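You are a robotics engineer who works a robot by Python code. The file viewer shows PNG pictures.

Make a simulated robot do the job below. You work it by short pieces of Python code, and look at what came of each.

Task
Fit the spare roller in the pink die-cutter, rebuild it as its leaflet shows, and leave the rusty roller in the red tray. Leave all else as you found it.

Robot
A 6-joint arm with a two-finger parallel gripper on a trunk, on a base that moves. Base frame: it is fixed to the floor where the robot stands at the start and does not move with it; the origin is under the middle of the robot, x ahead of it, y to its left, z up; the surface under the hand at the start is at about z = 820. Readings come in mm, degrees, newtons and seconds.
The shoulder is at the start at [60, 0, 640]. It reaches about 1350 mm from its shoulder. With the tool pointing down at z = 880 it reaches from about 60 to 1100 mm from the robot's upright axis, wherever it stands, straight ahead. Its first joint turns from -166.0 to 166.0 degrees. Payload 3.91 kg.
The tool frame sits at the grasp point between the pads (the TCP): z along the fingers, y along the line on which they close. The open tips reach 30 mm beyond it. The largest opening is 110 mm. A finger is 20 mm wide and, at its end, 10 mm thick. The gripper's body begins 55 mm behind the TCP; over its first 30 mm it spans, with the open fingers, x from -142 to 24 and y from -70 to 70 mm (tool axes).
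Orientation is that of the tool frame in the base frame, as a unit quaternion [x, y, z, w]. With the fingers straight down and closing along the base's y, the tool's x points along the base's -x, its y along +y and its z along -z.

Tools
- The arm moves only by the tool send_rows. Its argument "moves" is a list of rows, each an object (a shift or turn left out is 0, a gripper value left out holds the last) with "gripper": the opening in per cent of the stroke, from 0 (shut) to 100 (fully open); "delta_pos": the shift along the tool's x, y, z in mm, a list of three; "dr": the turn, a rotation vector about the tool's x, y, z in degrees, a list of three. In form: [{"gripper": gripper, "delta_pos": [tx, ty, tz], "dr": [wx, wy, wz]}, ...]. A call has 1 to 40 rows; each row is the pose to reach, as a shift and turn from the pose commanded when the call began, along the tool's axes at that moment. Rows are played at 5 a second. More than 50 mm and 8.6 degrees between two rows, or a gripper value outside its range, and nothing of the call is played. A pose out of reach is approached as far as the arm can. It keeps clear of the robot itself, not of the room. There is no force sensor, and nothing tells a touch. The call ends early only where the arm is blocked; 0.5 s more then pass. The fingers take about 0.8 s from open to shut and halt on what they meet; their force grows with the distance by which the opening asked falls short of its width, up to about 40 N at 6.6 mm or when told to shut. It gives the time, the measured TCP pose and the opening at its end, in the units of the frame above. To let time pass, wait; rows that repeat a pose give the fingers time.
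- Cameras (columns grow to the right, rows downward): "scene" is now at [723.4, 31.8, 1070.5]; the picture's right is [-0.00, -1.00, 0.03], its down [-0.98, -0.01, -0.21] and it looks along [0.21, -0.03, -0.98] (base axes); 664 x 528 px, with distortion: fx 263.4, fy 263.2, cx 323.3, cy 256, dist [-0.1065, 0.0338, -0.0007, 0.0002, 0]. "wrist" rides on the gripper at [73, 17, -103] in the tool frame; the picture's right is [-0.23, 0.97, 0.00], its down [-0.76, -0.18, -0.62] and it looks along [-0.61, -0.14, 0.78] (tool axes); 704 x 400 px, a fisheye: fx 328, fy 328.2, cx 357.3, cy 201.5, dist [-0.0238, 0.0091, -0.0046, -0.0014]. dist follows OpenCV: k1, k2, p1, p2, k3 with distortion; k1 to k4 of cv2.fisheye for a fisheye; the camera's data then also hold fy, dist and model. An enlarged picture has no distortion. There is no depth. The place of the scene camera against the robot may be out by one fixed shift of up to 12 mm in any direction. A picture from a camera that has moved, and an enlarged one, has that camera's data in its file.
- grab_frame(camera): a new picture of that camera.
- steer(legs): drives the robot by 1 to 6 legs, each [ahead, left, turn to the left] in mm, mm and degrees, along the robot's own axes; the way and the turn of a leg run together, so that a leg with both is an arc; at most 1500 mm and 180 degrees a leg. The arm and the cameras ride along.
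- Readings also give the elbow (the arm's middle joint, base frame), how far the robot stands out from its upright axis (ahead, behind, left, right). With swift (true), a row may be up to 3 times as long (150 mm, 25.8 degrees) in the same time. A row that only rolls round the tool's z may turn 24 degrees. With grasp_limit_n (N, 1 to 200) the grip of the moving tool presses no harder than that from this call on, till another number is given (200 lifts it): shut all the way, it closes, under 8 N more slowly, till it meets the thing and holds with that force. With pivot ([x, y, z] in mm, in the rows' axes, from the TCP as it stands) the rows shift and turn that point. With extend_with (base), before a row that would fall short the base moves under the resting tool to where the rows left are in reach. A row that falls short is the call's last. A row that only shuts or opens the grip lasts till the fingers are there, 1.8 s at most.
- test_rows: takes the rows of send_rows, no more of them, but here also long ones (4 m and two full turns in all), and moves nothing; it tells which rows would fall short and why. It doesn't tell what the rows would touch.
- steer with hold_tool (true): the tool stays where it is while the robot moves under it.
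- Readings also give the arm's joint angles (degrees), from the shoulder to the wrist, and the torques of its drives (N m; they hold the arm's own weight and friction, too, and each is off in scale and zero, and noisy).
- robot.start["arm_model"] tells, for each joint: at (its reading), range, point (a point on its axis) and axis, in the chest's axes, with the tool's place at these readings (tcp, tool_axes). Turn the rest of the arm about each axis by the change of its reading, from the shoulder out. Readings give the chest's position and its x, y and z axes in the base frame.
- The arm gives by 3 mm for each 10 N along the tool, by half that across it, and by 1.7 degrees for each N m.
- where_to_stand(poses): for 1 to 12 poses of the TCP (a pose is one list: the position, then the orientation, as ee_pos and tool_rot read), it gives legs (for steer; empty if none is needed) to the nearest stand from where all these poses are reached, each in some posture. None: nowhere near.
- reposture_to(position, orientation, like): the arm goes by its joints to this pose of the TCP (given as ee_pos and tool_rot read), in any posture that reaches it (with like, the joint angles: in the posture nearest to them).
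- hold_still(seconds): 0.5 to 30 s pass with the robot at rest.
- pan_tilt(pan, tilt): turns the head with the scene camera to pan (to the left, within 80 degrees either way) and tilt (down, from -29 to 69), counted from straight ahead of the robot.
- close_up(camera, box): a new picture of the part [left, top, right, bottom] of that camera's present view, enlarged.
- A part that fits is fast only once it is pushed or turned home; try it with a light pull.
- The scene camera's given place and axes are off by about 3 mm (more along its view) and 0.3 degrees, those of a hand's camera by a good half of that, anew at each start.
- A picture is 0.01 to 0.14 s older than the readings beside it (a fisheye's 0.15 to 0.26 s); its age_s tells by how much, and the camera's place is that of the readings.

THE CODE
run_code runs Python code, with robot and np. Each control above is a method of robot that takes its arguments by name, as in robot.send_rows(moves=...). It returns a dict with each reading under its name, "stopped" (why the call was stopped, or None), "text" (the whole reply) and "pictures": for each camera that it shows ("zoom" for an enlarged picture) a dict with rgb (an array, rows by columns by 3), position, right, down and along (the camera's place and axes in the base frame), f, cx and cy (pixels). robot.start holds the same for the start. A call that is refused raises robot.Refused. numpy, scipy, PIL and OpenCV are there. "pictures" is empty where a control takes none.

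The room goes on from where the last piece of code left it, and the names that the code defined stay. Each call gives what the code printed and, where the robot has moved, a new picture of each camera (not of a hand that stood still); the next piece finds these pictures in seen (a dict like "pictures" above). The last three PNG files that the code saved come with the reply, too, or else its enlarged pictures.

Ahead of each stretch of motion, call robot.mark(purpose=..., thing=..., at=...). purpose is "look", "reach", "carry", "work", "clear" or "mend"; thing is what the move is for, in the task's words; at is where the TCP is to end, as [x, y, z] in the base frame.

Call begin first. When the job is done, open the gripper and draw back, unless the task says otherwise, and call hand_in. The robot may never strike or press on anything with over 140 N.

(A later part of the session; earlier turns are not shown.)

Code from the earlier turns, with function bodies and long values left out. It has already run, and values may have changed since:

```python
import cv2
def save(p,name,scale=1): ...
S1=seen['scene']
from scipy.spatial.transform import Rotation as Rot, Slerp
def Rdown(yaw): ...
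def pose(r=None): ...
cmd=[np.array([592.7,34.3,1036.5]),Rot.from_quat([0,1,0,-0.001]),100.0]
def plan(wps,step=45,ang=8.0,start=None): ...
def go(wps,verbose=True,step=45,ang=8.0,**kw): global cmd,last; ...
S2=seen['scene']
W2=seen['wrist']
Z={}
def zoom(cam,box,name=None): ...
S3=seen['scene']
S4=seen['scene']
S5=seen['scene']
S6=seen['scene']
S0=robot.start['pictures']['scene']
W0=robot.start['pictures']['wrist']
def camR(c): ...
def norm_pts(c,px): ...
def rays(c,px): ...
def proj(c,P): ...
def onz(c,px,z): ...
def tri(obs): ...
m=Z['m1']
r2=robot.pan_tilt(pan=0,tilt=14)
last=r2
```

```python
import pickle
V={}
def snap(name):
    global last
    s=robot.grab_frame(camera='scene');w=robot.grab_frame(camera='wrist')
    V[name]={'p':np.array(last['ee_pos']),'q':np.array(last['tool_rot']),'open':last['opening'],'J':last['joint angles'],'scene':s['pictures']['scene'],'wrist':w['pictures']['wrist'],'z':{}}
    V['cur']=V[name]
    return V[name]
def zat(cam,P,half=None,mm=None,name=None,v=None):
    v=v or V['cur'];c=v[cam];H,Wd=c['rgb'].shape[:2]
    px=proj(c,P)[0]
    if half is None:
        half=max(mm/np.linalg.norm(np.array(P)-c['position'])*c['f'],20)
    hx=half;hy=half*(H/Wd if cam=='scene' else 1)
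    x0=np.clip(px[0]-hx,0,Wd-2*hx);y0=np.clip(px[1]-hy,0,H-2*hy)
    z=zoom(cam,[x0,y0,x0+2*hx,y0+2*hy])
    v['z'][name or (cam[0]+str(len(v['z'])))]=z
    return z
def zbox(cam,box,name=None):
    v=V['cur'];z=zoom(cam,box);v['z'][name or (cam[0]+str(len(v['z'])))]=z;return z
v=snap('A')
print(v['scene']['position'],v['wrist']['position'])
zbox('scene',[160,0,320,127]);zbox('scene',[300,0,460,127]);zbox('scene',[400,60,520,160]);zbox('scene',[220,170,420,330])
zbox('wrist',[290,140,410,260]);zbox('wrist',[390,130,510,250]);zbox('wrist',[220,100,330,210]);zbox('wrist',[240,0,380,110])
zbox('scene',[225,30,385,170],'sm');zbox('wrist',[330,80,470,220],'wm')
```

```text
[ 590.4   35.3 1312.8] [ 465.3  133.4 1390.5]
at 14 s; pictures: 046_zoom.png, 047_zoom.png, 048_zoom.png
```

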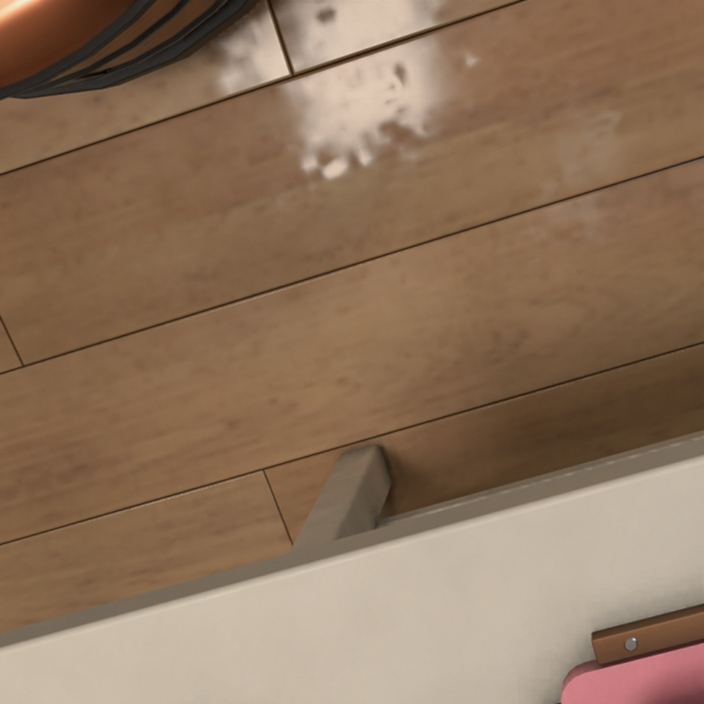

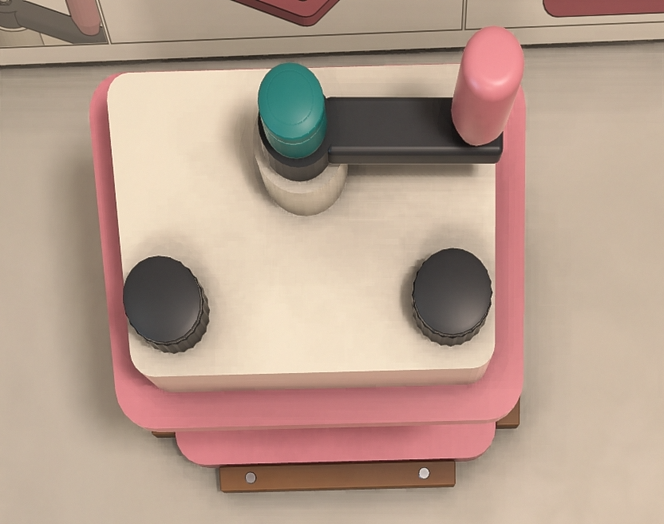

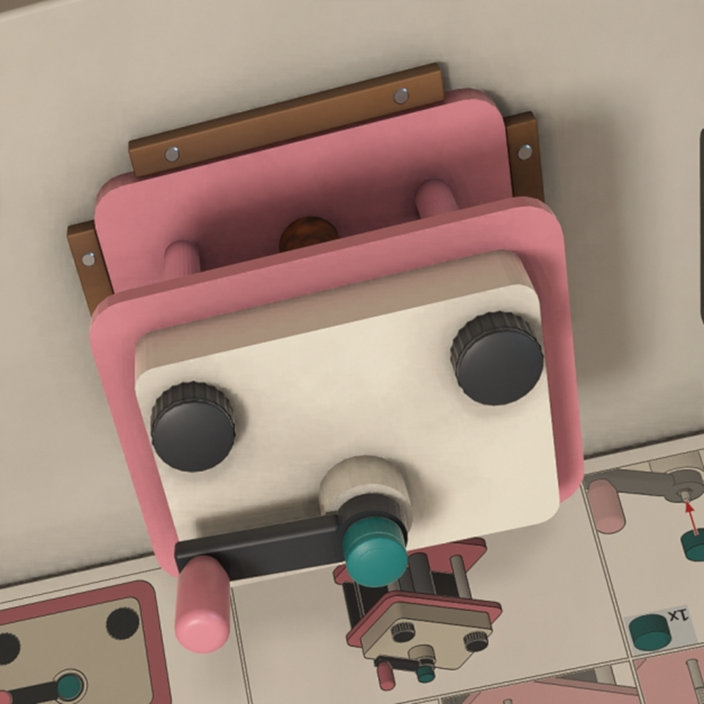

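```python
robot.mark(purpose="reach",thing="teal cap",at=[729,-15,1018])
r=go([{'p':[722,-11,1095],'R':Rdown(-30.5),'g':40,'gramp':True}])
v=snap('B')
print(v['scene']['position'],v['wrist']['position'])
```

```text
t 16.1 pos [ 720.4  -10.4 1094.2] err [-1.6  0.6 -0.8] rot err [-0.06 -0.22  0.01] open 44.1 J [0.9, 6.4, 0.0, 80.1, -0.2, 93.1, 29.6] T [0.02, -32.1, -0.21, -20.43, -0.17, -0.18, -0.11]
[ 793.7  -53.6 1120.2] [ 666.6   41.7 1197.5]
at 16 s; pictures: scene, wrist
```

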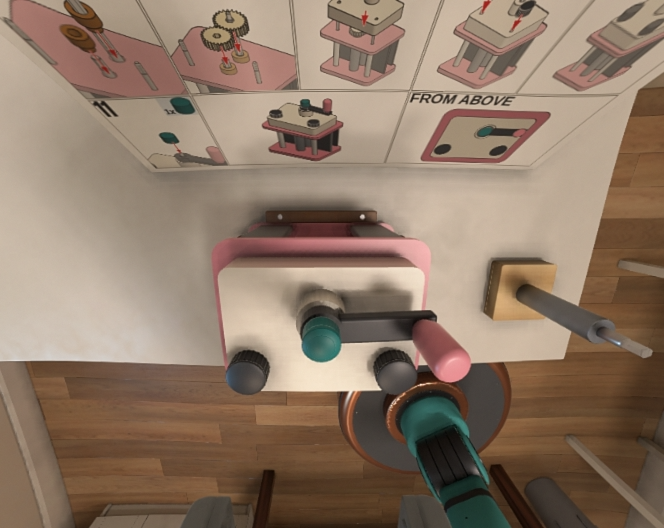

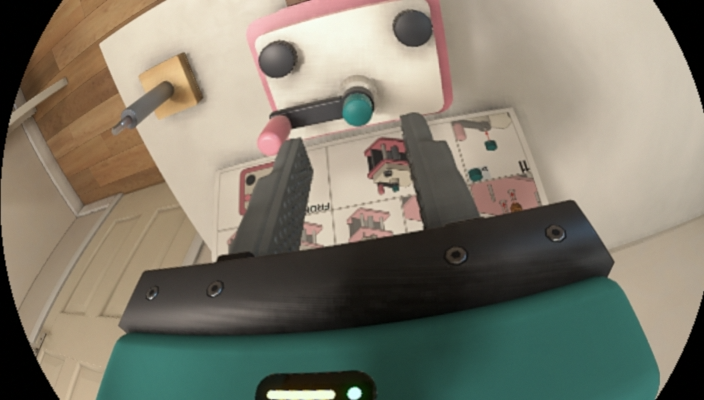

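```python
zbox('scene',[90,60,250,187]);zbox('scene',[240,60,400,187]);zbox('scene',[390,60,550,187]);zbox('scene',[470,240,660,390])
zbox('scene',[150,440,310,528],'sfl');zbox('scene',[350,440,510,528],'sfr')
zbox('wrist',[205,140,315,250]);zbox('wrist',[305,130,425,250]);zbox('wrist',[430,100,550,220]);zbox('wrist',[95,35,215,155])
zbox('wrist',[260,95,440,275],'wf')
zbox('scene',[200,195,480,418],'sm');zbox('wrist',[245,0,455,180],'wm')
```

```text
at 16 s; pictures: 063_zoom.png, 064_zoom.png, 065_zoom.png
```

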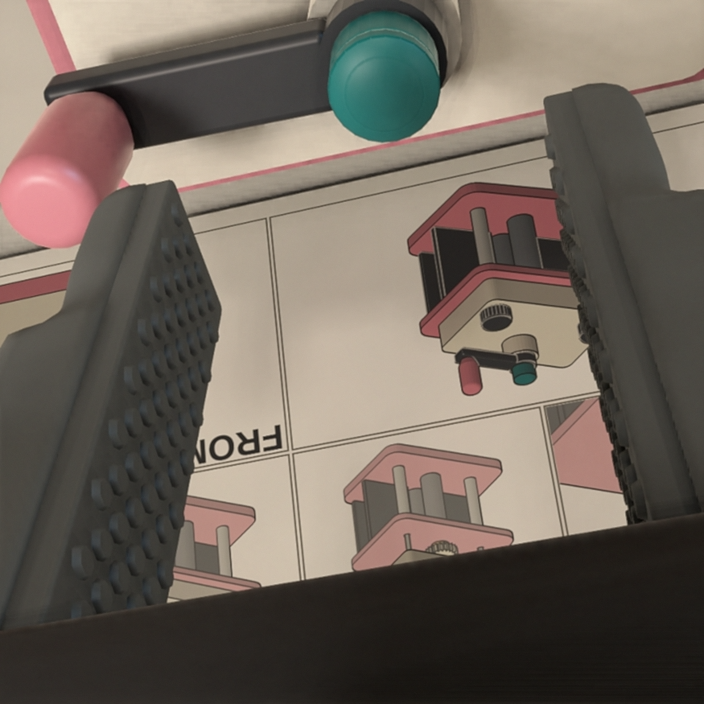

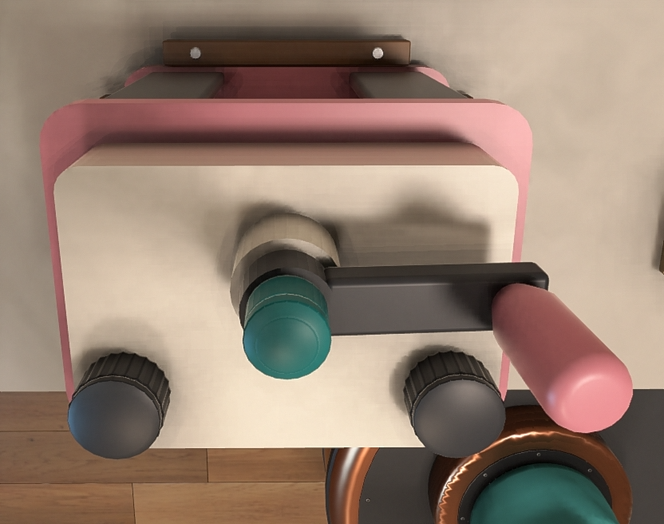

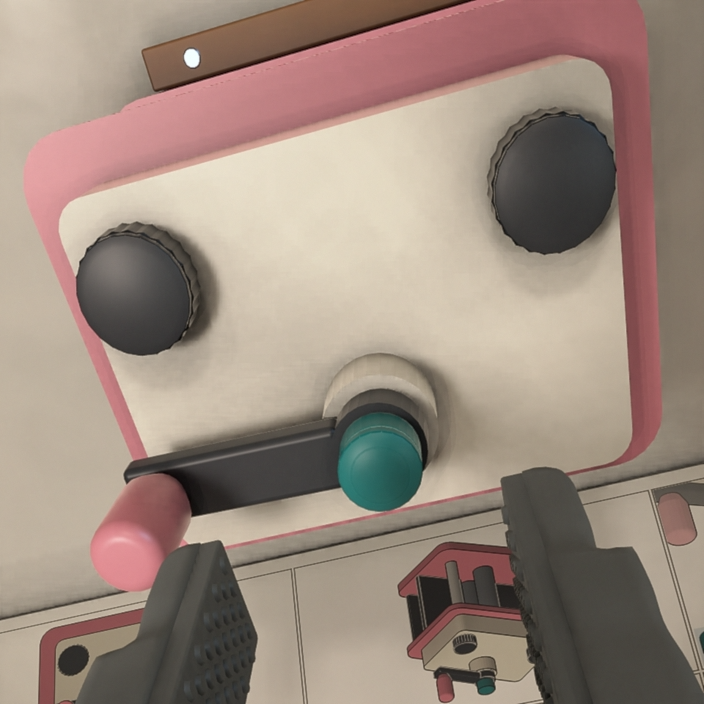

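```python
from scipy.optimize import least_squares
O=np.array([912.58,96.57,820.]);e1=np.array([702.08,-275.15,820])-O;Lw=np.linalg.norm(e1);e1/=Lw
vv=np.cross([0,0,1],e1)
def leafpts(s,t,lean=29,off=0):
    e2=vv*np.sin(np.radians(lean))+np.array([0,0,1])*np.cos(np.radians(lean))
    return O+vv*off+s[...,None]*e1+t[...,None]*e2
res=0.4
ss,tt=np.meshgrid(np.arange(-20,450,res),np.arange(220,-20,-res))
PP=leafpts(ss,tt)
def rect(c,PP):
    px=proj(c,PP.reshape(-1,3)).reshape(PP.shape[:2]+(2,)).astype(np.float32)
    im=cv2.remap(c['rgb'],px[...,0],px[...,1],cv2.INTER_LINEAR)
    H,Wd=c['rgb'].shape[:2]
    m=(px[...,0]>3)&(px[...,0]<Wd-4)&(px[...,1]>3)&(px[...,1]<H-4)
    return im,m,px
ims=[]
for vn,cam in (('A','s'),('A','w'),('B','s'),('B','w')):
    out=np.zeros(PP.shape,np.uint8)
    for k,z in V[vn]['z'].items():
        if k[0]==cam and k[1].isdigit():
            im,m,_=rect(z,PP);out[m]=im[m]
    ims.append(out)
save(np.vstack([np.hstack(ims[:2]),np.hstack(ims[2:])]),'rect.png',0.6)
print({k:(vv_ if k!='rgb' else vv_.shape) for k,vv_ in V['B']['z']['wm'].items()})
```

```text
{'position': array([ 666.6,   41.7, 1197.5]), 'right': array([ 0.69,  0.72, -0.  ]), 'down': array([ 0.57, -0.54,  0.63]), 'along': array([ 0.45, -0.43, -0.78]), 'f': 904.1, 'cx': 378.7, 'cy': 721.0, 'age_s': 0.243, 'rgb': (704, 704, 3)}
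at 16 s; pictures: rect.png
```

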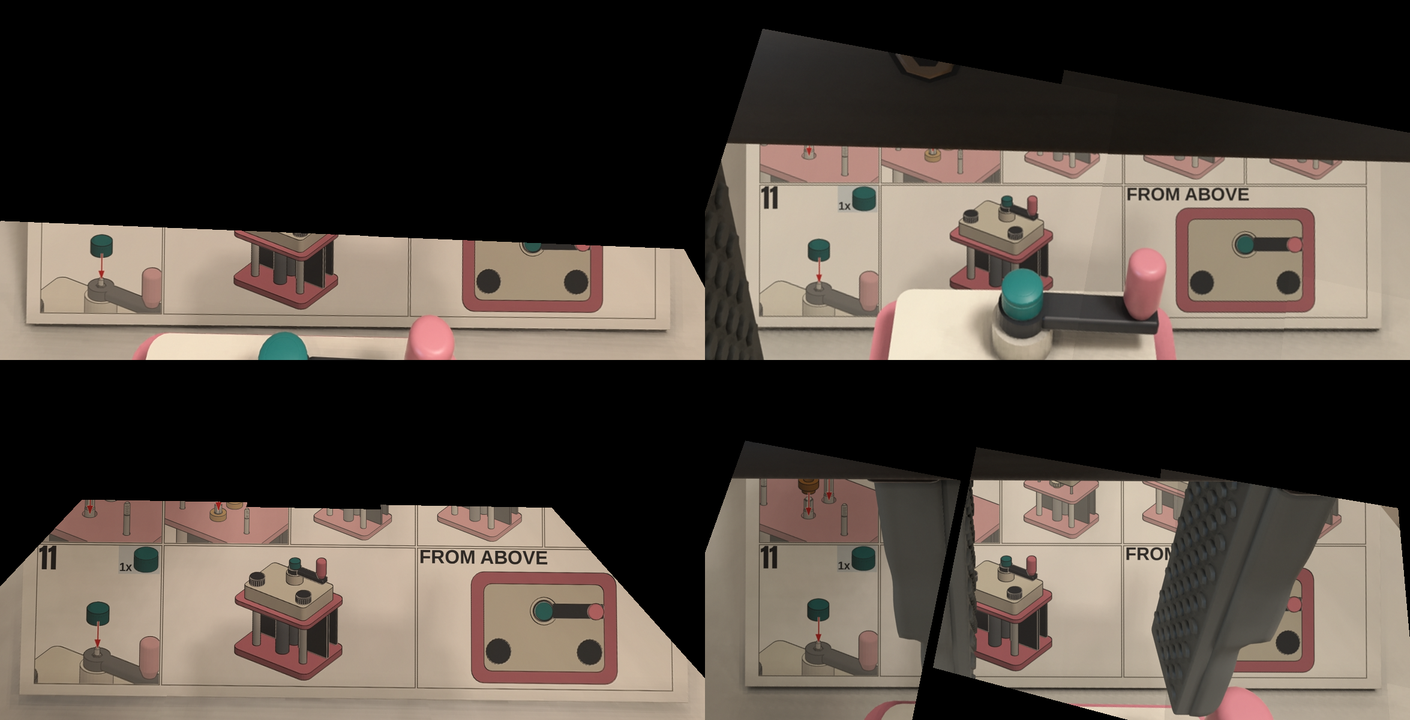

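```python
ref=cv2.cvtColor(ims[2],cv2.COLOR_RGB2GRAY)
refm=cv2.erode((ref>0).astype(np.uint8),np.ones((35,35)))
refm[int((220-8)/res):]=0
kp=cv2.goodFeaturesToTrack(ref,160,0.03,14,mask=refm*255,blockSize=9)[:,0]
kp=np.round(kp).astype(int)
def hp(g): 
    g=g.astype(np.float32);return cv2.GaussianBlur(g,(0,0),0.9)-cv2.GaussianBlur(g,(0,0),6)
refh=hp(ref)
def subpk(sc):
    _,mx,_,(x,y)=cv2.minMaxLoc(sc)
    if x<1 or y<1 or x>sc.shape[1]-2 or y>sc.shape[0]-2: return None
    dx=0.5*(sc[y,x-1]-sc[y,x+1])/(sc[y,x-1]-2*sc[y,x]+sc[y,x+1]);dy=0.5*(sc[y-1,x]-sc[y+1,x])/(sc[y-1,x]-2*sc[y,x]+sc[y+1,x])
    return x+dx,y+dy,mx
def match_leaf(z,PPx=None,sr=55,h=15):
    PPx=PP if PPx is None else PPx
    im,m,px=rect(z,PPx);g=hp(cv2.cvtColor(im,cv2.COLOR_RGB2GRAY))*cv2.erode(m.astype(np.uint8),np.ones((5,5)))
    gp=np.pad(g,sr+h);out=[]
    for i,(x,y) in enumerate(kp):
        T=refh[y-h:y+h+1,x-h:x+h+1]
        if T.shape!=(2*h+1,2*h+1): continue
        Wn=gp[y:y+2*(sr+h)+1,x:x+2*(sr+h)+1]
        if Wn.std()<1e-3: continue
        s_=subpk(cv2.matchTemplate(Wn+np.random.randn(*Wn.shape).astype(np.float32)*0.3,T,cv2.TM_CCOEFF_NORMED))
        if s_ and s_[2]>0.72:
            X,Y=x+s_[0]-sr,y+s_[1]-sr
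            if 0<=X<m.shape[1]-1 and 0<=Y<m.shape[0]-1 and m[int(Y),int(X)]: out.append((i,X,Y))
    if len(out)<6: return []
    a=np.array(out);Hm,inl=cv2.findHomography(kp[a[:,0].astype(int)].astype(float),a[:,1:],cv2.RANSAC,1.0)
    if Hm is None or inl.sum()<6: return []
    a=a[inl[:,0]>0]
    from scipy.ndimage import map_coordinates
    u=map_coordinates(px[...,0],[a[:,2],a[:,1]],order=1);w=map_coordinates(px[...,1],[a[:,2],a[:,1]],order=1)
    return [(('L',int(i)),(uu,ww)) for i,uu,ww in zip(a[:,0],u,w)]
OBS=[]  # (view, zoomname, id, px)
for vn in 'AB':
    for k,z in V[vn]['z'].items():
        if k[1].isdigit():
            mt=match_leaf(z);print(vn,k,len(mt))
            OBS+=[(vn,k,i,px) for i,px in mt]
save(np.hstack([cv2.resize(V['A']['z']['s2']['rgb'],(892,704)),V['A']['z']['w6']['rgb']]),'a.png')
save(np.hstack([cv2.resize(V['B']['z']['s3']['rgb'],(892,704)),V['B']['z']['w9']['rgb']]),'b.png')
save(np.hstack([V['B']['z']['sfl']['rgb'],V['B']['z']['sfr']['rgb']]),'c.png')
print(V['A']['z']['s2']['rgb'].shape,V['B']['z']['s3']['rgb'].shape,V['B']['z']['sfl']['rgb'].shape)
```

```text
A s0 33
A s1 19
A s2 0
A s3 0
A w4 44
A w5 64
A w6 0
A w7 0
B s0 30
B s1 47
B s2 44
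B s3 0
B w6 8
B w7 42
B w8 24
B w9 0
(524, 664, 3) (524, 664, 3) (524, 664, 3)
at 16 s; pictures: a.png, b.png, c.png
```

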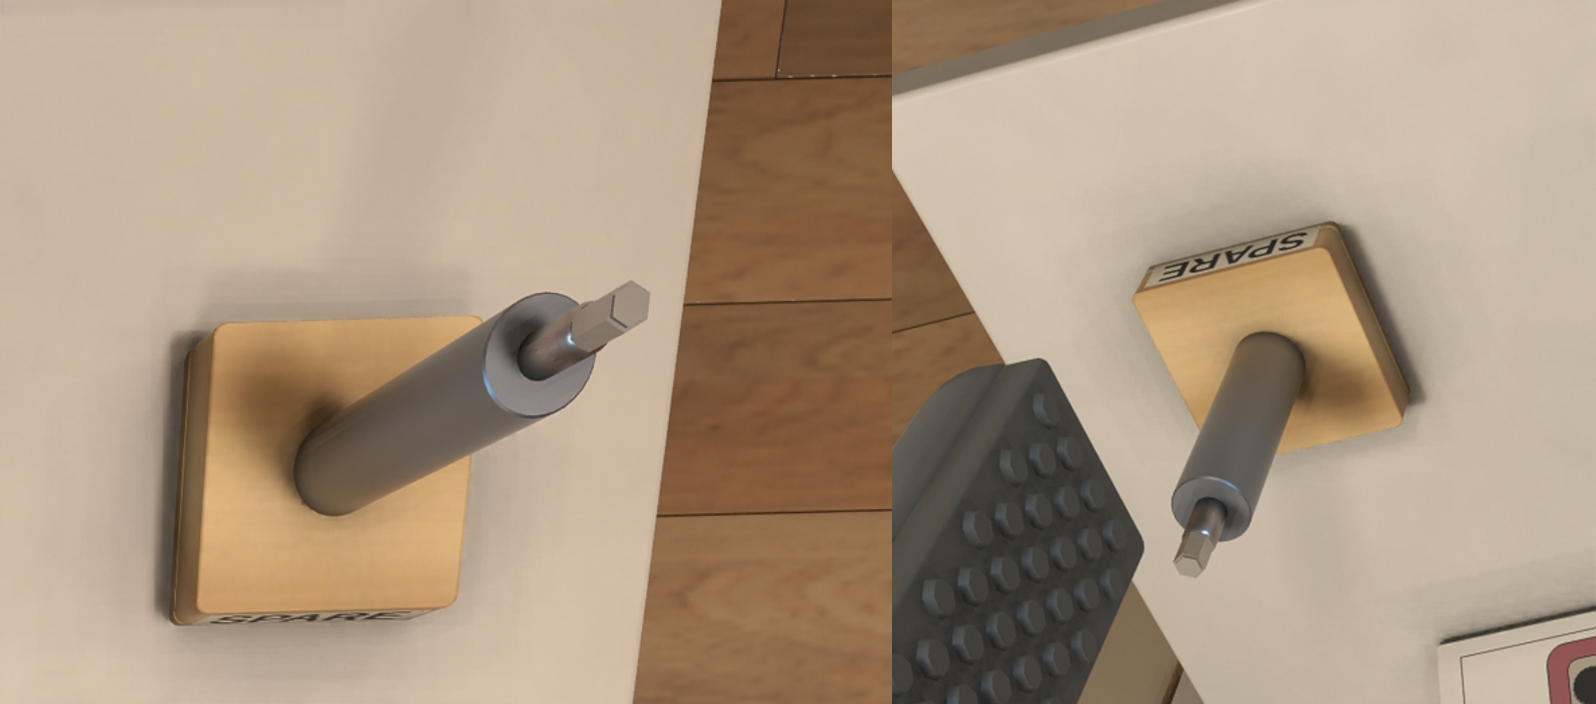

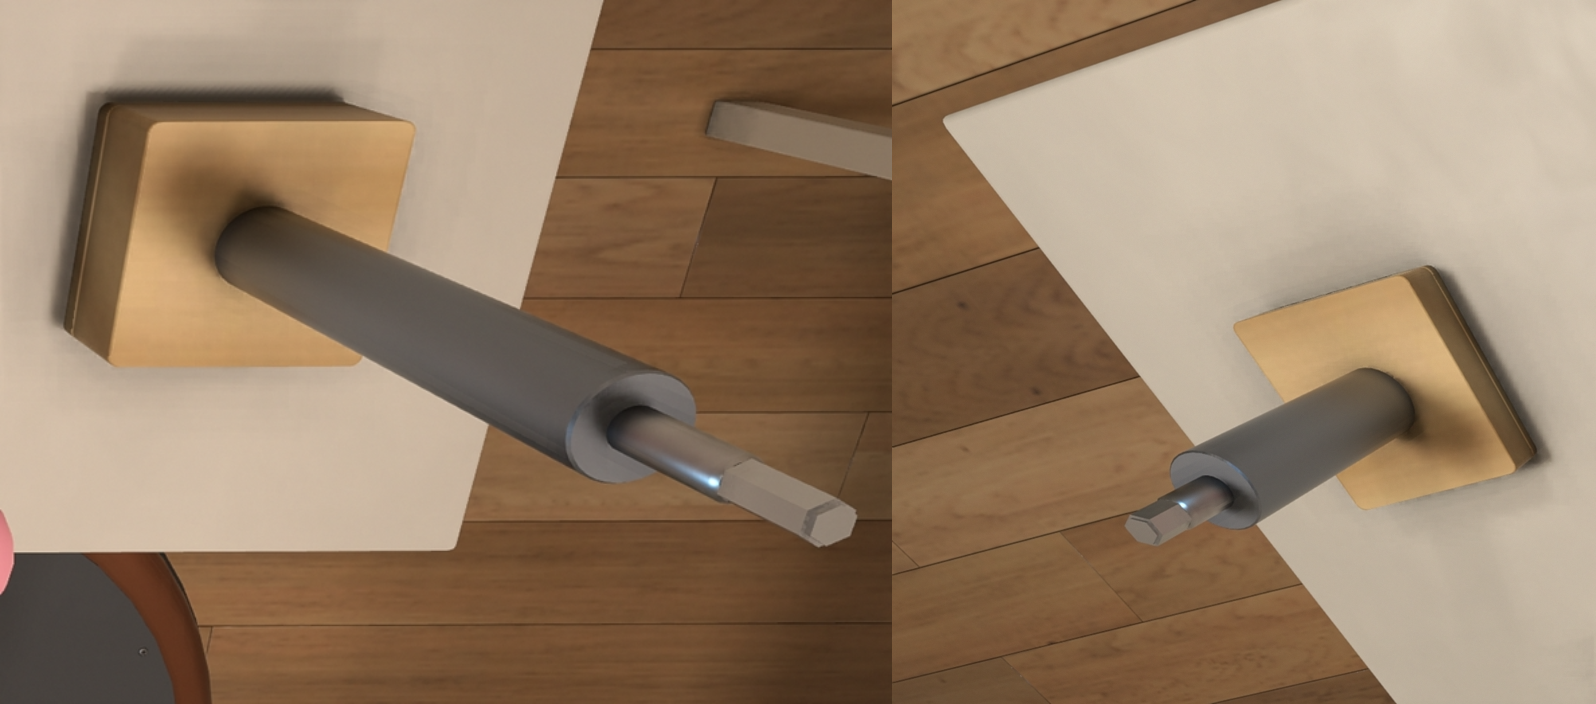

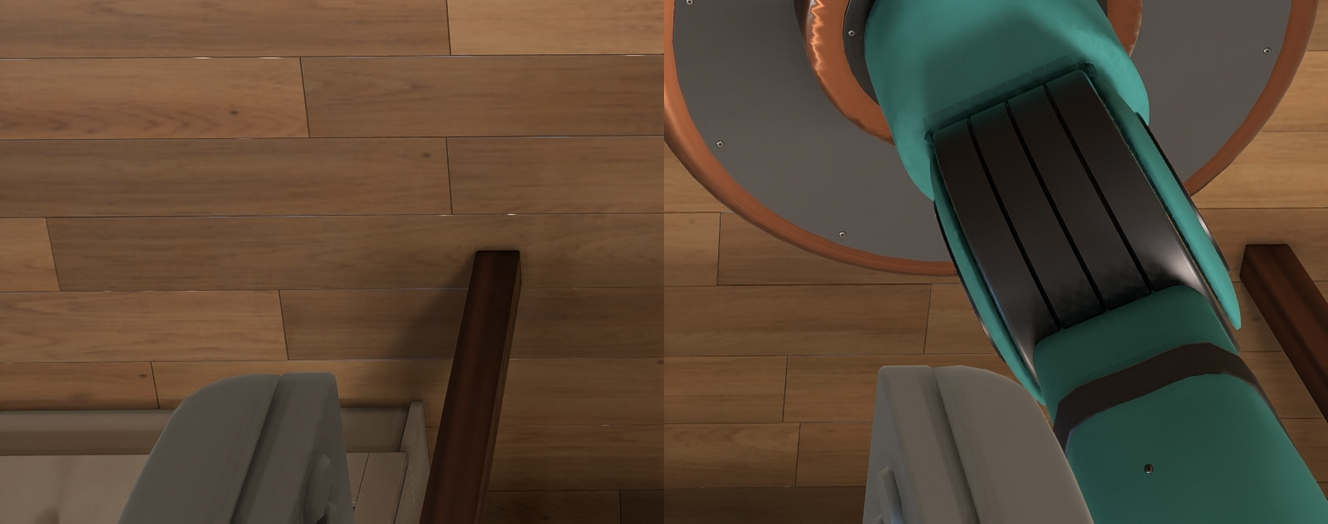

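```python
k_=1/1.3434
MAN=[('A','s2','sp',(632*k_,305*k_)),('A','w6','sp',(297,565)),('B','s3','sp',(833*k_,526*k_)),('B','w9','sp',(252,530)),
('A','sm','scL',(250,477.5)),('A','sm','scR',(424,473)),('A','wm','scL',(402,96)),('A','wm','scR',(172,154)),('B','wm','scR',(192,58)),
('A','sm','nL',(163,299)),('A','sm','nR',(452,291)),('A','wm','nL',(498,365)),('A','wm','nR',(192,434)),
('B','sm','nL',(115,417)),('B','sm','nR',(459,416)),('B','wm','nL',(555,185)),('B','wm','nR',(133,294)),
('B','s3','tc',(456*k_,549*k_)),('B','w9','tc',(50,121))]
FING=[('B','sfl',(-1,1),(336,374)),('B','sfr',(-1,-1),(215,366)),('B','wf',(1,-1),(172,180)),('B','wf',(1,1),(544,98)),('B','wf',(-1,-1),(221,308))]
def toolpose(v): return v['p'],Rot.from_quat(v['q'])
def iswrist(c): return c['rgb'].shape[1]==704
def corr(c,v,cal,dv=None):
    p,R=toolpose(v);x=cal[6:12] if iswrist(c) else cal[0:6]
    dR=(R*Rot.from_rotvec(np.radians(x[3:6]))*R.inv())
    pos=c['position']+R.apply(x[:3])+(0 if iswrist(c) else cal[12:15]);M=dR.as_matrix()@camR(c)
    if dv is not None:
        D=Rot.from_rotvec(np.radians(dv[3:]));pos=p+dv[:3]+D.apply(pos-p);M=D.as_matrix()@M
    o=dict(c);o.update(position=pos,right=M[:,0],down=M[:,1],along=M[:,2]);return o
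from scipy.sparse import lil_matrix
def BA(OBS,MAN,FING,cal0=None,sp=0.3,sr=0.05,base_sig=0.01,verbose=True):
    views=sorted({o[0] for o in OBS+MAN});ids=sorted({o[2] for o in OBS+MAN},key=str)
    allo=[o+(0.5,) for o in OBS]+[o+(1.5,) for o in MAN]
    ids=[i for i in ids if sum(o[2]==i for o in allo)>1];idx={i:n for n,i in enumerate(ids)}
    allo=[o for o in allo if o[2] in idx]
    cal0=np.zeros(15) if cal0 is None else cal0
    P0=np.array([tri([(corr(V[o[0]]['z'][o[1]],V[o[0]],cal0),o[3]) for o in allo if o[2]==i])[0] for i in ids])
    groups={}
    for o in allo: groups.setdefault((o[0],o[1]),[]).append(o)
    G=[(vn,k,np.array([idx[o[2]] for o in g]),np.array([o[3] for o in g]),np.array([o[4] for o in g])) for (vn,k),g in groups.items()]
    Li=np.array([n for n,i in enumerate(ids) if i[0]=='L' and isinstance(i,tuple)])
    c0=P0[Li].mean(0);n0=np.linalg.svd(P0[Li]-c0)[2]
    nv=len(views);ng=15+6*nv+3+3
    def f(x):
        cal=x[:15];dv=x[15:15+6*nv].reshape(-1,6);pl=x[ng-6:ng-3];fg=x[ng-3:ng];P=x[ng:].reshape(-1,3);r=[]
        for vn,k,ii,px,sg in G:
            c=corr(V[vn]['z'][k],V[vn],cal,dv[views.index(vn)]);r.append(((proj(c,P[ii])-px)/sg[:,None]).ravel())
        Q=(P[Li]-c0)@n0.T;r.append((Q[:,2]-pl[0]-pl[1]*Q[:,0]/100-pl[2]*Q[:,1]/100)/0.05)
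        for vn,k,(sx,sy),px in FING:
            v=V[vn];p,R=toolpose(v);c=corr(v['z'][k],v,cal)
            r.append((proj(c,p+R.apply([sx*(10+fg[0]),sy*(v['open']/2+fg[1]),30+fg[2]]))[0]-px)/3)
        r+=[fg/np.array([0.7,0.7,0.5]),cal/np.array([8,8,8,.4,.4,.4,2,2,2,.25,.25,.25,base_sig,base_sig,base_sig]),(dv/np.array([sp]*3+[sr]*3)).ravel()]
        return np.concatenate(r)
    x0=np.r_[cal0,np.zeros(ng-15),P0.ravel()];n=len(f(x0))
    Sp=lil_matrix((n,len(x0)),dtype=int);Sp[:,:ng]=1;row=0
    for vn,k,ii,px,sg in G:
        for i in ii: Sp[row:row+2,ng+3*i:ng+3*i+3]=1;row+=2
    for i in Li: Sp[row,ng+3*i:ng+3*i+3]=1;row+=1
    from scipy.optimize._numdiff import approx_derivative,group_columns
    Sp=Sp.tocsr();gr=group_columns(Sp)
    x=x0
    for it in range(8):
        r=f(x);J=approx_derivative(f,x,method='2-point',abs_step=1e-4,sparsity=(Sp,gr))
        w=1/np.sqrt(1+(r/2.5)**2) if it>2 else np.ones(len(r))
        Jw=J.multiply(w[:,None]).tocsr();Hs=(Jw.T@Jw).toarray();x=x-np.linalg.solve(Hs,Jw.T@(r*w))
    r=f(x);cov=np.linalg.inv(Hs)
    if verbose:
        print('rms',np.sqrt(np.mean(r**2)),'n',n);print('cal',x[:15]);print('sd ',np.sqrt(np.diag(cov))[:15]);print('fing',x[ng-3:ng])
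        for vn,d in zip(views,x[15:15+6*nv].reshape(-1,6)): print(vn,d)
        m_=len(FING)*2;t_=3+15+6*nv;print('finger res px',r[-t_-m_:-t_]*3)
    PTS={i:x[ng+3*n:ng+3*n+3] for n,i in enumerate(ids)}
    return x[:15],{vn:d for vn,d in zip(views,x[15:15+6*nv].reshape(-1,6))},PTS
CAL,DV,PTS=BA(OBS,MAN,FING)
for i,P in PTS.items():
    if isinstance(i,str): print(i,P)
```

```text
rms 0.7214683122025718 n 891
cal [-5.07 -1.49  7.11  0.48  0.14  0.23 -1.03  0.21 -1.09 -0.05  0.06  0.12  0.    0.   -0.  ]
sd  [0.25 0.37 0.55 0.16 0.1  0.15 0.34 0.33 0.58 0.16 0.1  0.15 0.01 0.01 0.01]
fing [-0.13  1.39  0.04]
A [-0.06 -0.07 -0.04  0.02 -0.05  0.06]
B [ 0.06  0.07  0.04 -0.02  0.06 -0.09]
finger res px [ 2.83  1.95  0.59 -1.39  1.15 -0.8   4.89 -0.18  1.29  1.34]
nL [718.83  46.83 965.63]
nR [667.22 -39.83 966.33]
scL [682.01  61.46 825.26]
scR [636.2  -14.99 826.68]
sp [ 575.87 -206.75  958.71]
tc [ 436.06 -233.23  824.42]
at 16 s; pictures: none, as the robot has not moved
```

```python
HEAD=-30.78;ORG=np.array([693.0,3.5,0])
RW=Rot.from_euler('z',HEAD-90,degrees=True)  # W x=u (right), y=v (away)
def B_(w): return RW.apply(np.array(w,float))+ORG
def W_(b): return RW.inv().apply(np.array(b,float)-ORG)
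def C(vn,k):
    v=V[vn];c=v['z'][k] if k in v['z'] else v[k]
    return corr(c,v,CAL,DV.get(vn))
def triW(*obs):
    P,res=tri([(C(vn,k),px) for vn,k,px in obs]);return W_(P),res
def onzW(vn,k,px,z): return W_(onz(C(vn,k),px,z))
from scipy.ndimage import map_coordinates
def edge_pts(c,P,N,sr=6,thr=4):
    # P: 3D pts (base), N: 3D tangent pts -> search along image normal
    a=proj(c,P);b=proj(c,N);t=b-a;t/=np.linalg.norm(t,axis=1,keepdims=True);n=np.c_[t[:,1],-t[:,0]]
    s=np.arange(-sr,sr+.01,0.25);X=a[:,None,:]+n[:,None,:]*s[None,:,None]
    im=cv2.GaussianBlur(c['rgb'].astype(np.float32),(0,0),0.8)
    pr=np.stack([sum(map_coordinates(im[...,k],[X[...,1]+d*t[:,1:2],X[...,0]+d*t[:,0:1]],order=1,mode='nearest') for d in(-1,0,1))/3 for k in range(3)],-1)
    g=np.linalg.norm(np.gradient(pr,0.25,axis=1),axis=-1)
    from scipy.ndimage import gaussian_filter1d
    g=gaussian_filter1d(g,2,axis=1);j=g.argmax(1)
    H,Wd=c['rgb'].shape[:2]
    ok=(j>0)&(j<len(s)-1)&(g.max(1)>thr)&(a[:,0]>2)&(a[:,0]<Wd-3)&(a[:,1]>2)&(a[:,1]<H-3)
    return a+n*s[j][:,None],n,ok
def circW(c,r,a0=0,a1=360,n=72,da=0):
    a=np.radians(np.linspace(a0,a1,n)+da);return B_(np.c_[c[0]+r*np.cos(a),c[1]+r*np.sin(a),np.full(n,c[2])])
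def fitcirc(views,c,r,fix={},srs=(8,4,2.5),thr=3):
    # views: list of (vn,k,a0,a1)
    x=np.r_[c,r].astype(float);free=[i for i in range(4) if i not in fix]
    for i,val in fix.items(): x[i]=val
    for sr in srs:
        D=[]
        for vn,k,a0,a1 in views:
            cc=C(vn,k);e,n,ok=edge_pts(cc,circW(x[:3],x[3],a0,a1),circW(x[:3],x[3],a0,a1,da=1),sr,thr);D.append((cc,a0,a1,e,n,ok))
        def f(y):
            xx=x.copy();xx[free]=y
            return np.concatenate([(((proj(cc,circW(xx[:3],xx[3],a0,a1))-e)*n).sum(1))[ok] for cc,a0,a1,e,n,ok in D])
        s=least_squares(f,x[free],loss='cauchy',f_scale=0.7,diff_step=None,x_scale=1.0);x[free]=s.x
    print('circle',x,'med res px',round(float(np.median(np.abs(s.fun))),2),'n',len(s.fun))
    return x
def draw(vn,k,curves,scale=1,crop=None):
    c=C(vn,k);im=cv2.resize(c['rgb'],None,fx=scale,fy=scale,interpolation=cv2.INTER_CUBIC)
    cols=[(255,0,0),(0,255,0),(0,80,255),(255,255,0),(255,0,255),(0,255,255)]
    for i,P in enumerate(curves):
        px=(proj(c,P)+0.5)*scale-0.5
        if len(px)==1: cv2.drawMarker(im,tuple(int(round(t)) for t in px[0]),cols[i%6],cv2.MARKER_CROSS,9,1)
        else: cv2.polylines(im,[np.round(px*16).astype(np.int32)],False,cols[i%6],1,cv2.LINE_AA,4)
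    return im
def hcat(*ims):
    h=max(i.shape[0] for i in ims);return np.hstack([np.pad(i,((0,h-i.shape[0]),(0,0),(0,0))) for i in ims])
def top(vn,k,z,u0,u1,v0,v1,res=0.2,grid=10):
    uu,vv=np.meshgrid(np.arange(u0,u1,res),np.arange(v1,v0,-res))
    P=B_(np.c_[uu.ravel(),vv.ravel(),np.full(uu.size,z)]).reshape(uu.shape+(3,))
    im=rect(C(vn,k),P)[0].copy()
    if grid:
        for u in np.arange(np.ceil(u0/grid)*grid,u1,grid):
            x=int(round((u-u0)/res));im[::4,min(x,im.shape[1]-1)]=(0,0,255);cv2.putText(im,str(int(u)),(x+2,10),0,0.35,(0,0,160))
        for w in np.arange(np.ceil(v0/grid)*grid,v1,grid):
            y=int(round((v1-w)/res));im[min(y,im.shape[0]-1),::4]=(0,0,255);cv2.putText(im,str(int(w)),(2,y-2),0,0.35,(0,0,160))
    return im
print('cap top',triW(('B','sm',(287,342)),('B','wm',(380,470)),('A','sm',(291,98)),('A','wm',(376,560))))
print('handle top',triW(('B','sm',(594,400)),('B','wm',(125,556)),('A','sm',(494,55)),('A','wm',(202,634))))
print('arm end top far',triW(('B','sm',(546,279)),('A','sm',(500,98))))
for i,P in PTS.items():
    if isinstance(i,str): print(i,W_(P))
save(hcat(top('B','sm',950,-85,85,-45,95,0.22),top('B','wm',950,-85,85,-45,95,0.22)),'a.png')
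save(hcat(top('A','sm',950,-85,85,-45,95,0.22),top('A','wm',950,-85,85,-45,95,0.22)),'b.png')
```

```text
cap top (array([ -0.06,  44.66, 995.9 ]), [0.53, 0.89, 1.84, 0.93])
handle top (array([  59.12,   44.18, 1015.8 ]), [0.16, 1.71, 2.02, 0.43])
arm end top far (array([ 64.5 ,  52.15, 981.2 ]), [0.26, 0.26])
nL [-50.44   0.02 965.63]
nR [ 50.42   0.03 966.33]
scL [-44.18 -39.11 825.26]
scR [ 44.95 -39.34 826.68]
sp [240.58   6.96 958.71]
tc [334.87 -99.6  824.42]
at 16 s; pictures: a.png, b.png
```

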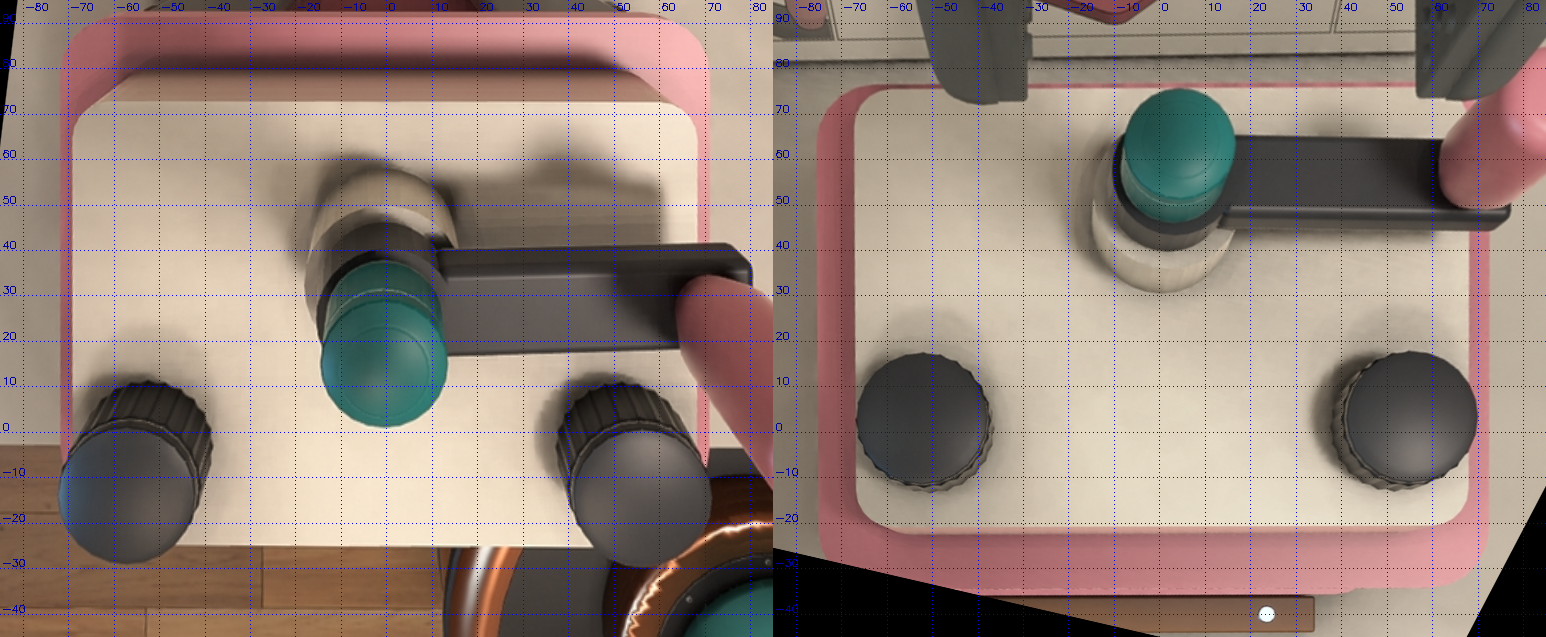

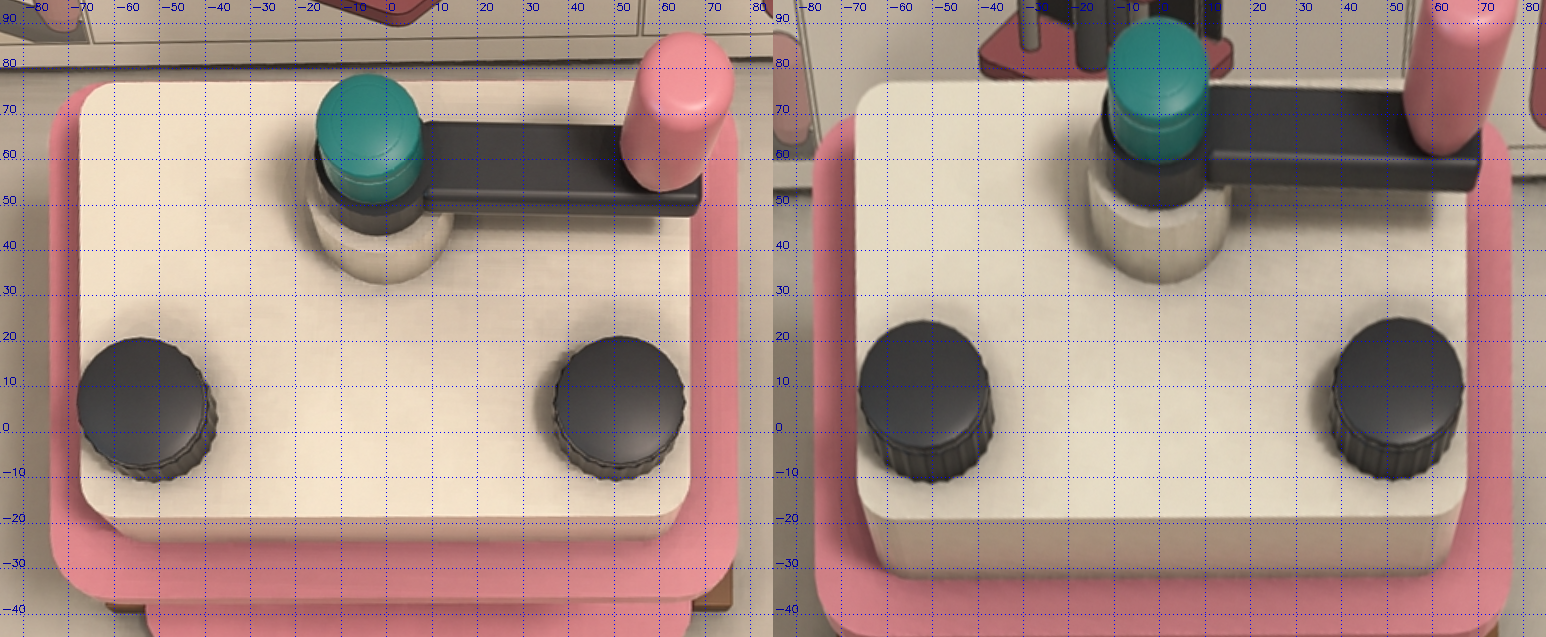

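```python
for vn,k in (('A','sm'),('A','wm'),('B','sm'),('B','wm')): print(vn,k,W_(C(vn,k)['position']))
capT=fitcirc([('B','sm',200,340),('B','wm',10,150),('A','sm',20,160),('A','wm',20,160)],[0,46,996],10,srs=(8,4,2))
capB=fitcirc([('B','sm',30,150),('B','wm',200,320),('A','sm',210,330),('A','wm',210,330)],[0,46,982],10,srs=(5,3,2))
bossB=fitcirc([('B','sm',30,150),('B','wm',200,320),('A','sm',210,330),('A','wm',210,330)],[0,46,954],15,srs=(6,4,2),thr=1.5)
hubB=fitcirc([('B','sm',60,150),('B','wm',200,300),('A','sm',210,300),('A','wm',210,300)],[0,46,970],12,srs=(8,4,2))
nL=fitcirc([('B','sm',170,330),('B','wm',60,240),('A','sm',30,190),('A','wm',20,160)],[-50.4,0,965],13.5,srs=(8,4,2))
nR=fitcirc([('B','sm',230,390),('B','wm',-50,120),('A','sm',10,170),('A','wm',0,150)],[50.4,0,965],13.5,srs=(8,4,2))
cur=[circW(x[:3],x[3]) for x in (capT,capB,bossB,hubB,nL,nR)]
save(hcat(draw('B','sm',cur,1.35),draw('B','wm',cur)),'a.png')
save(hcat(draw('A','sm',cur,1.35),draw('A','wm',cur)),'b.png')
```

```text
A sm [  26.76  -99.39 1305.7 ]
A wm [   4.98 -261.16 1391.52]
B sm [  -0.99  120.86 1113.09]
B wm [ -19.82  -41.09 1198.68]
circle [ -0.66  44.84 995.78  10.12] med res px 0.29 n 164
circle [  0.06  46.21 981.62   9.97] med res px 0.31 n 193
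circle [  0.18  45.47 952.36  14.65] med res px 0.29 n 173
circle [ -0.95  46.05 969.12  10.69] med res px 0.37 n 186
circle [-49.93  -0.15 967.06  13.62] med res px 0.29 n 189
circle [ 50.08   0.19 967.82  13.44] med res px 0.26 n 194
at 16 s; pictures: a.png, b.png
```

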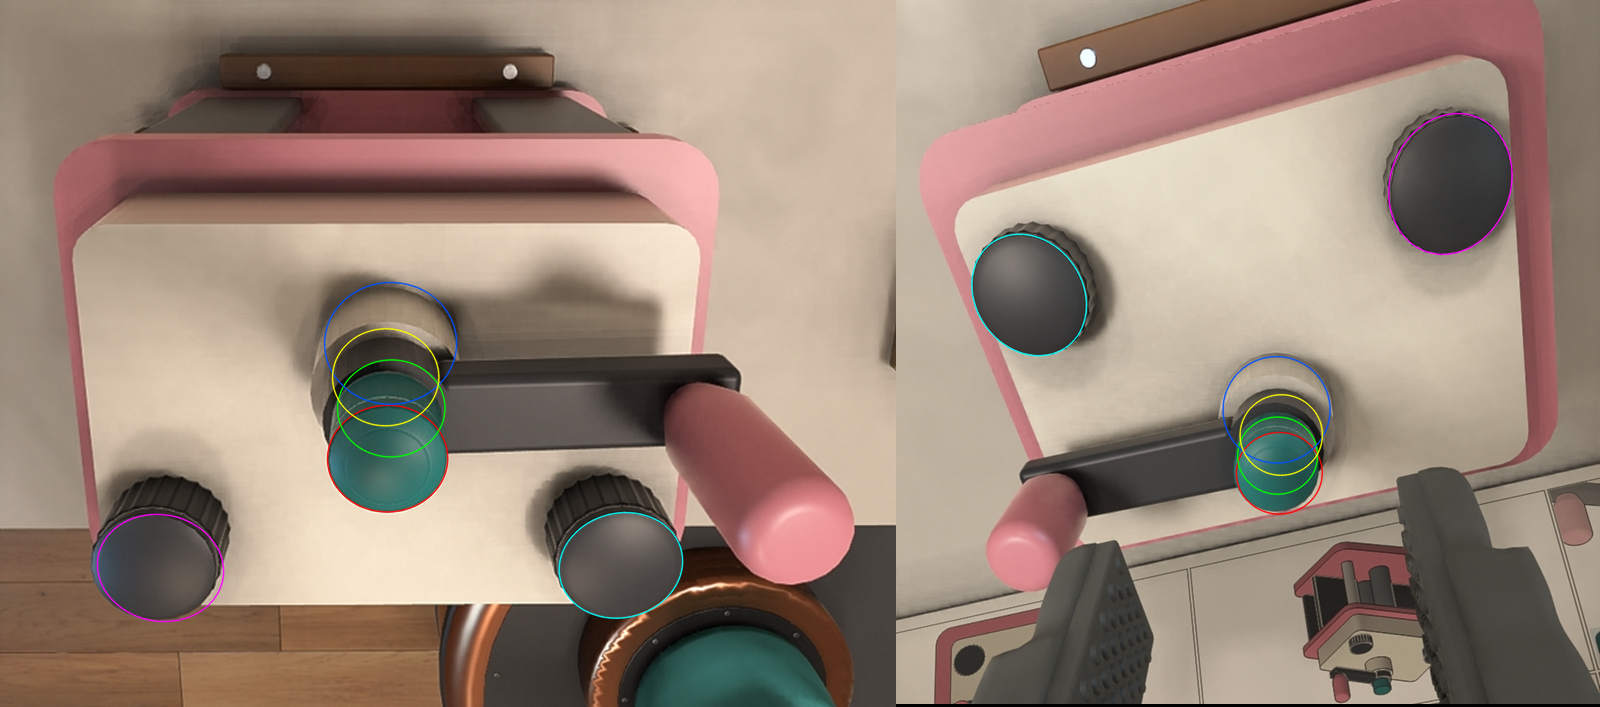

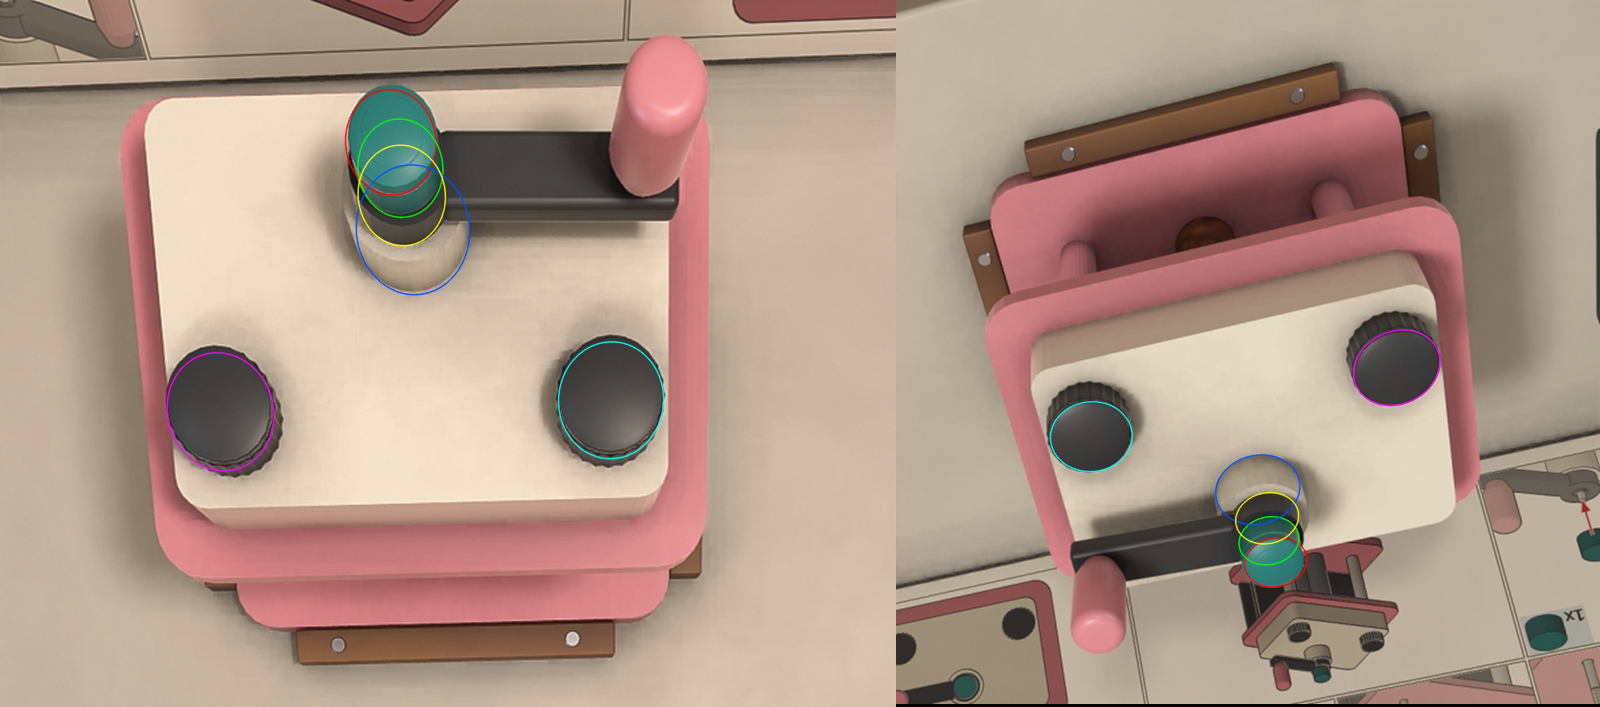

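```python
def RY(a=0): return Rdown(HEAD+a)
def WP(r=None):
    p,R=pose(r);return W_(p)
def yawW(r=None):
    p,R=pose(r);x=-R.apply([1,0,0]);return (np.degrees(np.arctan2(x[1],x[0]))-HEAD+180)%360-180
TRUE=[cmd[0].copy(),cmd[1]]   # running estimate of the really commanded pose
def mv(wps,sync=True,step=45,ang=8.0,quiet=False,**kw):
    """waypoints in work frame: w (pos), a (yaw) or R, g (per cent). sync: start from the measured pose"""
    global last,cmd,TRUE
    if sync: cmd=[*pose(),cmd[2]]
    L=[]
    for w in wps:
        w=dict(w)
        if 'w' in w: w['p']=B_(w.pop('w'))
        if 'a' in w: w['R']=RY(w.pop('a'))
        L.append(w)
    rows,end=plan(L,step,ang);assert len(rows)<=40,len(rows)
    return send(rows,end,quiet,**kw)
def send(rows,end,quiet=False,**kw):
    global last,cmd,TRUE
    r=robot.send_rows(moves=rows,**kw);last=r;p,R=pose(r)
    TRUE=[TRUE[0]+TRUE[1].apply(rows[-1]['delta_pos']),TRUE[1]*Rot.from_rotvec(np.radians(rows[-1]['dr']))]
    if r['stopped']:
        print('STOPPED',r['stopped']);print(r['text']);cmd=[p,R,end[2]];TRUE=[p,R]
    else: cmd=end
    if not quiet: print('t',r['clock'],'W',W_(p),'yaw %.2f'%yawW(),'err',RW.inv().apply(p-end[0]),'rerr',RW.inv().apply(np.degrees((R*end[1].inv()).as_rotvec())),'lag',RW.inv().apply(p-TRUE[0]),'open',r['opening'],'\n   J',r['joint angles'],'T',r['joint torques'])
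    return r
def G(mm): return mm/1.1
def mark(purpose,thing,w): robot.mark(purpose=purpose,thing=thing,at=[round(float(x),1) for x in B_(w)])
mark('reach','teal cap',[0,45.5,1015])
mv([{'w':[0,45.5,1050],'a':0,'g':G(36)},{'w':[0,45.5,1015],'step':18}])
v=snap('cap0')
zat('scene',B_([0,45.5,990]),half=80,name='sm');zat('wrist',B_([0,45.5,985]),half=75,name='wm');
```

```text
t 18.0 W [   0.61   46.46 1013.3 ] yaw -0.18 err [ 0.61  0.96 -1.7 ] rerr [-0.33 -0.09 -0.18] lag [ 0.83 -0.42 -2.45] open 36.2 
   J [1.8, 7.3, 0.0, 87.6, 0.1, 85.3, 29.2] T [-0.73, -34.7, -0.01, -20.84, -0.08, -0.06, -0.06]
at 18 s; pictures: scene, wrist, 069_zoom.png, 070_zoom.png
```

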